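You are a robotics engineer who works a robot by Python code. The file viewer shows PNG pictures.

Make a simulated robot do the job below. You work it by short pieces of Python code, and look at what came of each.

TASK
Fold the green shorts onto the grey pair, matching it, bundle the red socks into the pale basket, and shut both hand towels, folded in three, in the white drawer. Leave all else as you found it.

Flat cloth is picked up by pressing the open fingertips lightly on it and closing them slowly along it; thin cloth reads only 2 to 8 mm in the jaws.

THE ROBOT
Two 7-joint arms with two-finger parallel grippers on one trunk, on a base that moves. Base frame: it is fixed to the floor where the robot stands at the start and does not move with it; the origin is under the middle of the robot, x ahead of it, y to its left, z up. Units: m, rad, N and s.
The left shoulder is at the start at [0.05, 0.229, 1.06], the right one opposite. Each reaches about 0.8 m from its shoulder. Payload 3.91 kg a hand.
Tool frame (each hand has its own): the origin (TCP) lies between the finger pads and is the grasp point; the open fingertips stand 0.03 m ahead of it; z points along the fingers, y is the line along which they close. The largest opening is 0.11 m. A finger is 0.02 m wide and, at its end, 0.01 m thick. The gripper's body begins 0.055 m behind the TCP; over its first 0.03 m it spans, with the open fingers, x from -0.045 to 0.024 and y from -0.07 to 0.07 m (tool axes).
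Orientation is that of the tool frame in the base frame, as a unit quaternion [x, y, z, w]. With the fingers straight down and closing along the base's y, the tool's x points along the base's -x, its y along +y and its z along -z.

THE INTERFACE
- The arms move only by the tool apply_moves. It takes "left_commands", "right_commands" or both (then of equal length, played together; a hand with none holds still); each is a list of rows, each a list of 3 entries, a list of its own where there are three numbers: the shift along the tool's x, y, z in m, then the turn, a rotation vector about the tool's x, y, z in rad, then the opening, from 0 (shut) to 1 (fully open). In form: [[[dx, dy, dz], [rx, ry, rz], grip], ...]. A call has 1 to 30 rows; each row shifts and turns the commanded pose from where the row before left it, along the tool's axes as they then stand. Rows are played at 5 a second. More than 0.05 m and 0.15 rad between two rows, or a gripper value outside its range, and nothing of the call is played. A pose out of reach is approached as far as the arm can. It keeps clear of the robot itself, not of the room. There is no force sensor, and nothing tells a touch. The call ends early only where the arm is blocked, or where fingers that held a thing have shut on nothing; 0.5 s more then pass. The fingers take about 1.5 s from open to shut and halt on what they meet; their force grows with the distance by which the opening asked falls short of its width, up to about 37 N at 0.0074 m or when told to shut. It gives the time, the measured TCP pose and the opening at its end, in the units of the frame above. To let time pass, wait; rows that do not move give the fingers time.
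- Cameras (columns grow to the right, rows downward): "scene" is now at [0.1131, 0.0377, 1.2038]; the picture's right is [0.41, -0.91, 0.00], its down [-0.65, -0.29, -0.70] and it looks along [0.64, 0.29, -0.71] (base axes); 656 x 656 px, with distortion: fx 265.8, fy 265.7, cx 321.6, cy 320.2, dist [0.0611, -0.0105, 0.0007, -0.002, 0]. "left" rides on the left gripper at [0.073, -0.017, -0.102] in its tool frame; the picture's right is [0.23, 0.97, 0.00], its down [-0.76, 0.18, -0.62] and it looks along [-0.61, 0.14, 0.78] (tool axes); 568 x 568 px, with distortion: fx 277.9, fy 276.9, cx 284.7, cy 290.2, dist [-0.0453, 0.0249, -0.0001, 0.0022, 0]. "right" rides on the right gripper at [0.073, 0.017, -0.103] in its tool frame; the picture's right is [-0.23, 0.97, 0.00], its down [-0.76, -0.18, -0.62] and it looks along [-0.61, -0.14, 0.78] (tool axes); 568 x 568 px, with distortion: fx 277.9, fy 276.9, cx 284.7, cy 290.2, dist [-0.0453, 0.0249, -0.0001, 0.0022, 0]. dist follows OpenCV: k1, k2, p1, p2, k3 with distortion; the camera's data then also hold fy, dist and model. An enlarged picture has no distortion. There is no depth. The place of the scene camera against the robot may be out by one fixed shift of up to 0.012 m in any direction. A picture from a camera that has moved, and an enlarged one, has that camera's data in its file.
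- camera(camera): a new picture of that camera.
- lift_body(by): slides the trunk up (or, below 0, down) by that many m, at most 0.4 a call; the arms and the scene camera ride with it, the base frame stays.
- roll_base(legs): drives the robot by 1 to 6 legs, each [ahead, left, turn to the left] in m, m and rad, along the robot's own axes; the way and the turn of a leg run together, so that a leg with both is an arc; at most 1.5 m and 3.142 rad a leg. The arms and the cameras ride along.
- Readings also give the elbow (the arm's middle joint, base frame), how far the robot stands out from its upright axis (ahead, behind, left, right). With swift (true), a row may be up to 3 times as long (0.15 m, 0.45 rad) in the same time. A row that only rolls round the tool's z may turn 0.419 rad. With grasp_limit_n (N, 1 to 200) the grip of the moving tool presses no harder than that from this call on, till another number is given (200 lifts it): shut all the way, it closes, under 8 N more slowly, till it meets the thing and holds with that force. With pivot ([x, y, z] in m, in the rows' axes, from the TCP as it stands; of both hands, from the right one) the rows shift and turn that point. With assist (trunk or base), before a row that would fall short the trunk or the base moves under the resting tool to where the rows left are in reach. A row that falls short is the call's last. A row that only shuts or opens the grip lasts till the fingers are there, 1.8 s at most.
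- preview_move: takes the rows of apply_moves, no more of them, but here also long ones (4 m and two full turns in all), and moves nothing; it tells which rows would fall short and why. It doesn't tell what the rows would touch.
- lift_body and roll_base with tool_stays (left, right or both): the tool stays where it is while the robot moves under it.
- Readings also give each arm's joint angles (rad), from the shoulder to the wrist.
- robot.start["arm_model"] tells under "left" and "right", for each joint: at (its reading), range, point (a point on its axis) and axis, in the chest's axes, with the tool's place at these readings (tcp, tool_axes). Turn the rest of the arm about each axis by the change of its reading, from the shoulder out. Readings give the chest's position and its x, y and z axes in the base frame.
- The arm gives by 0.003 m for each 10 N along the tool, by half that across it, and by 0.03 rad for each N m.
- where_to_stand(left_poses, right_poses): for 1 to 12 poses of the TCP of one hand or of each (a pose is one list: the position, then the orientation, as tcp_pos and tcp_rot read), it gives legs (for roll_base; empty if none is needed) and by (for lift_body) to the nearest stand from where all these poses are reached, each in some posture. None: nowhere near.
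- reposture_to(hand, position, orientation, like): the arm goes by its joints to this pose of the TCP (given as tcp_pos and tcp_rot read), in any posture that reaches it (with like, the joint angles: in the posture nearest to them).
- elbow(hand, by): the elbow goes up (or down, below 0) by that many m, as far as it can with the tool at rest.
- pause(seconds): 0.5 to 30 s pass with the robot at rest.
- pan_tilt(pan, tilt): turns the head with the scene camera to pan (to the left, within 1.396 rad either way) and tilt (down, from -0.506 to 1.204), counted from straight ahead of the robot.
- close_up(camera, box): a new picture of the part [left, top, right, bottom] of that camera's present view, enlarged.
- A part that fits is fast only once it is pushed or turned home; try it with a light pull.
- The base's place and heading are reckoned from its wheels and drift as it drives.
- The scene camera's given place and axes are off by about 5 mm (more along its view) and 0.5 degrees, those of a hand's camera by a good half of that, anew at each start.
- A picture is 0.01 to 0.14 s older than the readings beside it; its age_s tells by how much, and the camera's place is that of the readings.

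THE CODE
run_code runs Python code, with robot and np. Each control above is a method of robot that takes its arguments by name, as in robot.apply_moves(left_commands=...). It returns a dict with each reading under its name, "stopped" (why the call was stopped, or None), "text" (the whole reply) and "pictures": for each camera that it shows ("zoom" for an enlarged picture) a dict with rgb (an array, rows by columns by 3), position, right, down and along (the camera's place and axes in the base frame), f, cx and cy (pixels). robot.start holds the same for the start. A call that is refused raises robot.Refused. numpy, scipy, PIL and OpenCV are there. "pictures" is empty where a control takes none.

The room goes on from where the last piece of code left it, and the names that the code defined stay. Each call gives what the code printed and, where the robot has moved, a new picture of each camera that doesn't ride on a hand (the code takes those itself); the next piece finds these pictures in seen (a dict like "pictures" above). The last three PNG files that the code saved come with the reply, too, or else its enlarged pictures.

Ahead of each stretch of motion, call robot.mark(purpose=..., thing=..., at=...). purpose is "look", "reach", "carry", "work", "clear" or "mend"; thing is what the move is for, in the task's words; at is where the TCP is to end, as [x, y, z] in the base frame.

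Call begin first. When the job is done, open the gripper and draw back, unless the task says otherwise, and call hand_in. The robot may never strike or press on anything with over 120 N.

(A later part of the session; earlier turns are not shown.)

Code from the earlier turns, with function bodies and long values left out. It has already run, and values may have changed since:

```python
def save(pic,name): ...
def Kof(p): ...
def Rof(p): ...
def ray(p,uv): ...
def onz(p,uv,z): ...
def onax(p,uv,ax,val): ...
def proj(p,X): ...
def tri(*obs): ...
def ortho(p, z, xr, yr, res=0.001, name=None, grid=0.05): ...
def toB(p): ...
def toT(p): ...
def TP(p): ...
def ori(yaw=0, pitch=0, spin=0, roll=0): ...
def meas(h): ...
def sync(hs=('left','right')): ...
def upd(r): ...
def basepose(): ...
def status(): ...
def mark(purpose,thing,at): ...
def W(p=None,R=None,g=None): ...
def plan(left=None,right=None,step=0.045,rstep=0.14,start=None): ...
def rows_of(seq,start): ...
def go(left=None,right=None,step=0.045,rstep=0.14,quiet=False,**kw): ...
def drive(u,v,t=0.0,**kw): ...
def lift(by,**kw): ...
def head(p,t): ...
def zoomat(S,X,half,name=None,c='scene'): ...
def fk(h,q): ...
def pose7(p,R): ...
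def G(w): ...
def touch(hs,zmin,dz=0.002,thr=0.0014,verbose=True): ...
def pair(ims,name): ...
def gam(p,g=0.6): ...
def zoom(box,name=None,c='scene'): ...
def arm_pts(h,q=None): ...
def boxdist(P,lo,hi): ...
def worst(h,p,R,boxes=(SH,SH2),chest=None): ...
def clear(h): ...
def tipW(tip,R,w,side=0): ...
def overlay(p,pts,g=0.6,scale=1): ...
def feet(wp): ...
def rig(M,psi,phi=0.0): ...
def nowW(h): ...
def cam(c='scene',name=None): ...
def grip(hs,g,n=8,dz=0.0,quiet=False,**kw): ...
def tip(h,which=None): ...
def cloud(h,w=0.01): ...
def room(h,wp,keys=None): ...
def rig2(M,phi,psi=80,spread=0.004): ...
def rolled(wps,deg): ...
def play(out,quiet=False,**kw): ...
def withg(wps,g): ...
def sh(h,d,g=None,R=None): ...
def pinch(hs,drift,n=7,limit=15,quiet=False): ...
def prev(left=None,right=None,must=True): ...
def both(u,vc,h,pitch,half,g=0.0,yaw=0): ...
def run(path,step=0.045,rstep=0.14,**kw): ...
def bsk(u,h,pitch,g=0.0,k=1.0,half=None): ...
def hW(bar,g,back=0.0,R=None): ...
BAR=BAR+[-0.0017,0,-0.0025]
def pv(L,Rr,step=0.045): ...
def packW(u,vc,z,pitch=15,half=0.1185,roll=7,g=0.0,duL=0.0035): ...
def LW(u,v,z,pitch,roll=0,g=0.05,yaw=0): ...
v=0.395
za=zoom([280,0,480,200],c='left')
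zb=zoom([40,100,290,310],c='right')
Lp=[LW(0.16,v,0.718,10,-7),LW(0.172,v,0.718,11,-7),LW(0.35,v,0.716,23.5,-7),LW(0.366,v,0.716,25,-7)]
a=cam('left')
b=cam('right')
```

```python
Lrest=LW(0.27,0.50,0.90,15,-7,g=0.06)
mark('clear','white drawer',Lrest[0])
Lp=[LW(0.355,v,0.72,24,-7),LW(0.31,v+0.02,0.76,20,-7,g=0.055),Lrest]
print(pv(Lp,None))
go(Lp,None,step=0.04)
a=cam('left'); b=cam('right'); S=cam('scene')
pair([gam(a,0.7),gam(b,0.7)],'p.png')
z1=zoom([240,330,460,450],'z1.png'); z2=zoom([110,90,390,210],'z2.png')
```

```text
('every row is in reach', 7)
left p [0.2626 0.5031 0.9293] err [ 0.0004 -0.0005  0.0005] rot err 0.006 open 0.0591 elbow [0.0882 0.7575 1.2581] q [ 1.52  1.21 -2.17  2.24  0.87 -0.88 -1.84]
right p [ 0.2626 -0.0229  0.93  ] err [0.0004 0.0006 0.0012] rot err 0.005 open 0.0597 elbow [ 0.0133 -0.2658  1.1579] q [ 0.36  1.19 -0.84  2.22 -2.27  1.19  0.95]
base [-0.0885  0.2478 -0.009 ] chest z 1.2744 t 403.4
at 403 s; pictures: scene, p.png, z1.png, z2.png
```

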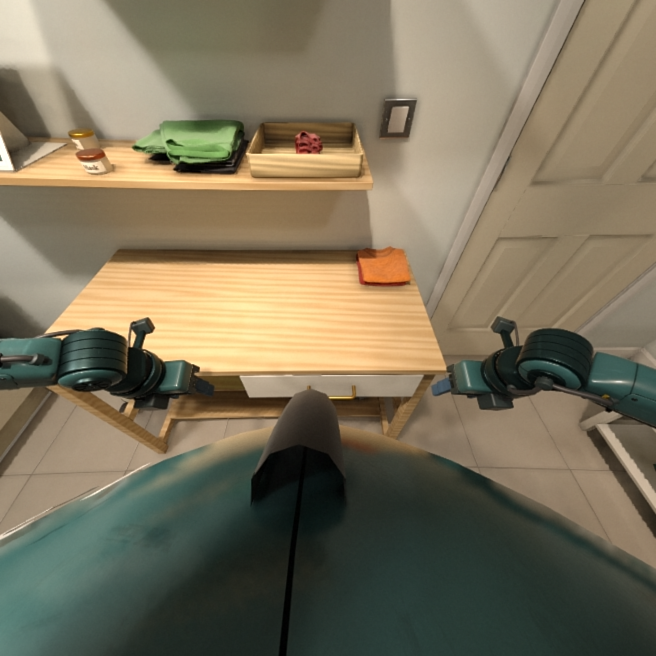

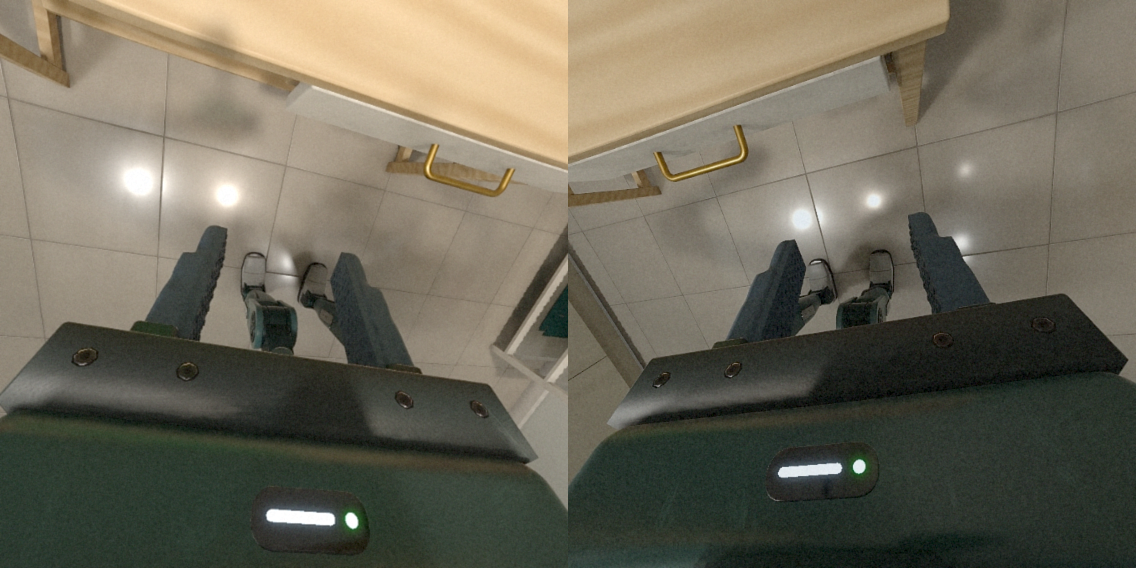

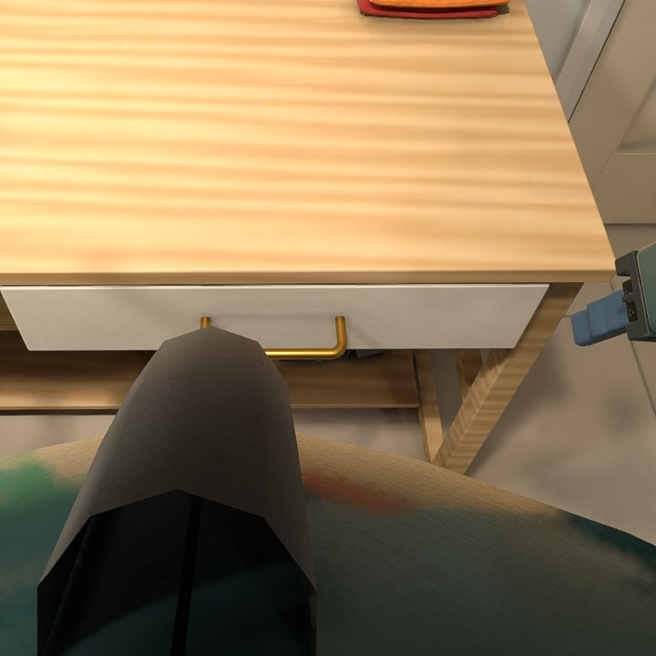

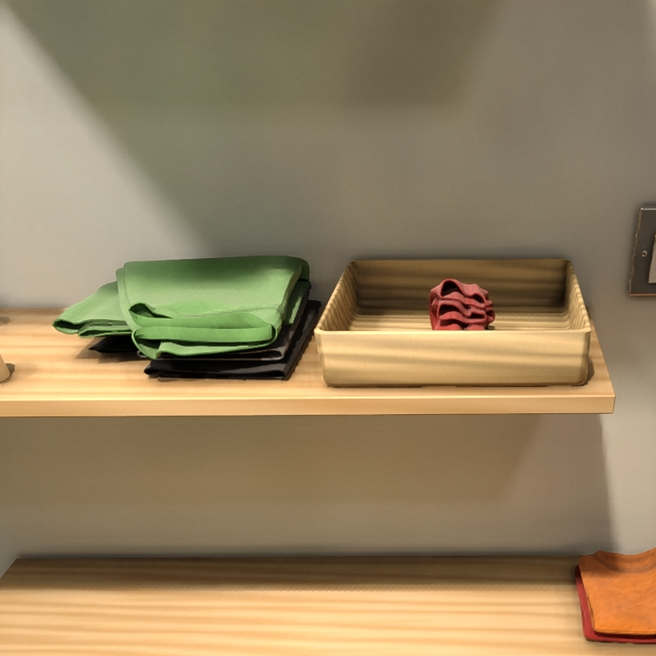

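```python
print(tri((a,(429,175)),(b,(102,178))),tri((a,(497,193)),(b,(176,157))))
print(onz(z1,(300,354),0.6935),onz(z1,(300,271),0.783),BAR)
z2=zoom([120,100,260,195],'z2.png'); z3=zoom([270,110,350,180],'z3.png')
```

```text
(array([0.3583, 0.2767, 0.6841]), [0.001, 0.001]) (array([0.3594, 0.1553, 0.6806]), [0.0032, 0.0032])
[0.3559 0.192  0.6935] [0.3917 0.1947 0.783 ] [0.3473 0.219  0.6935]
at 403 s; pictures: z2.png, z3.png
```

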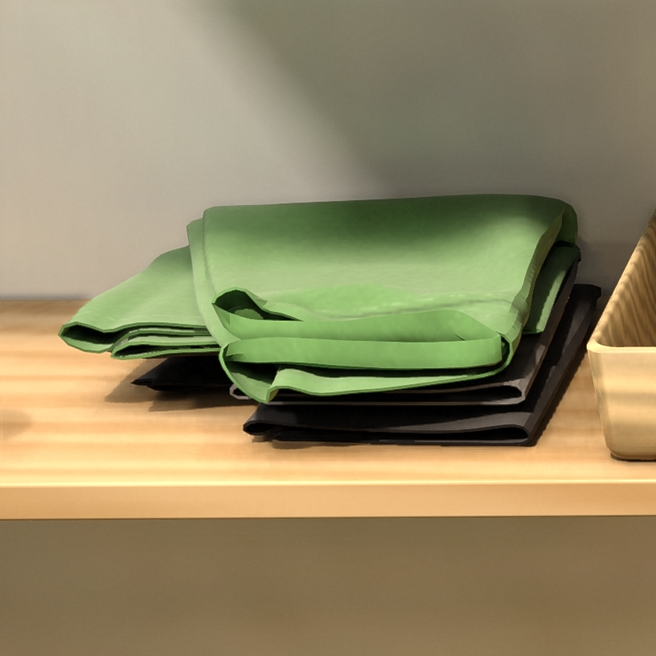

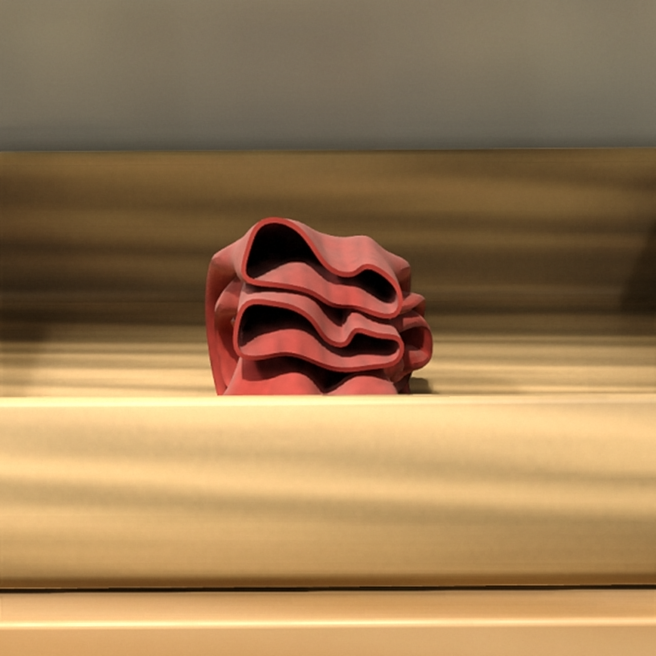

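Request:
hand_in()

```text
Handed in.
```

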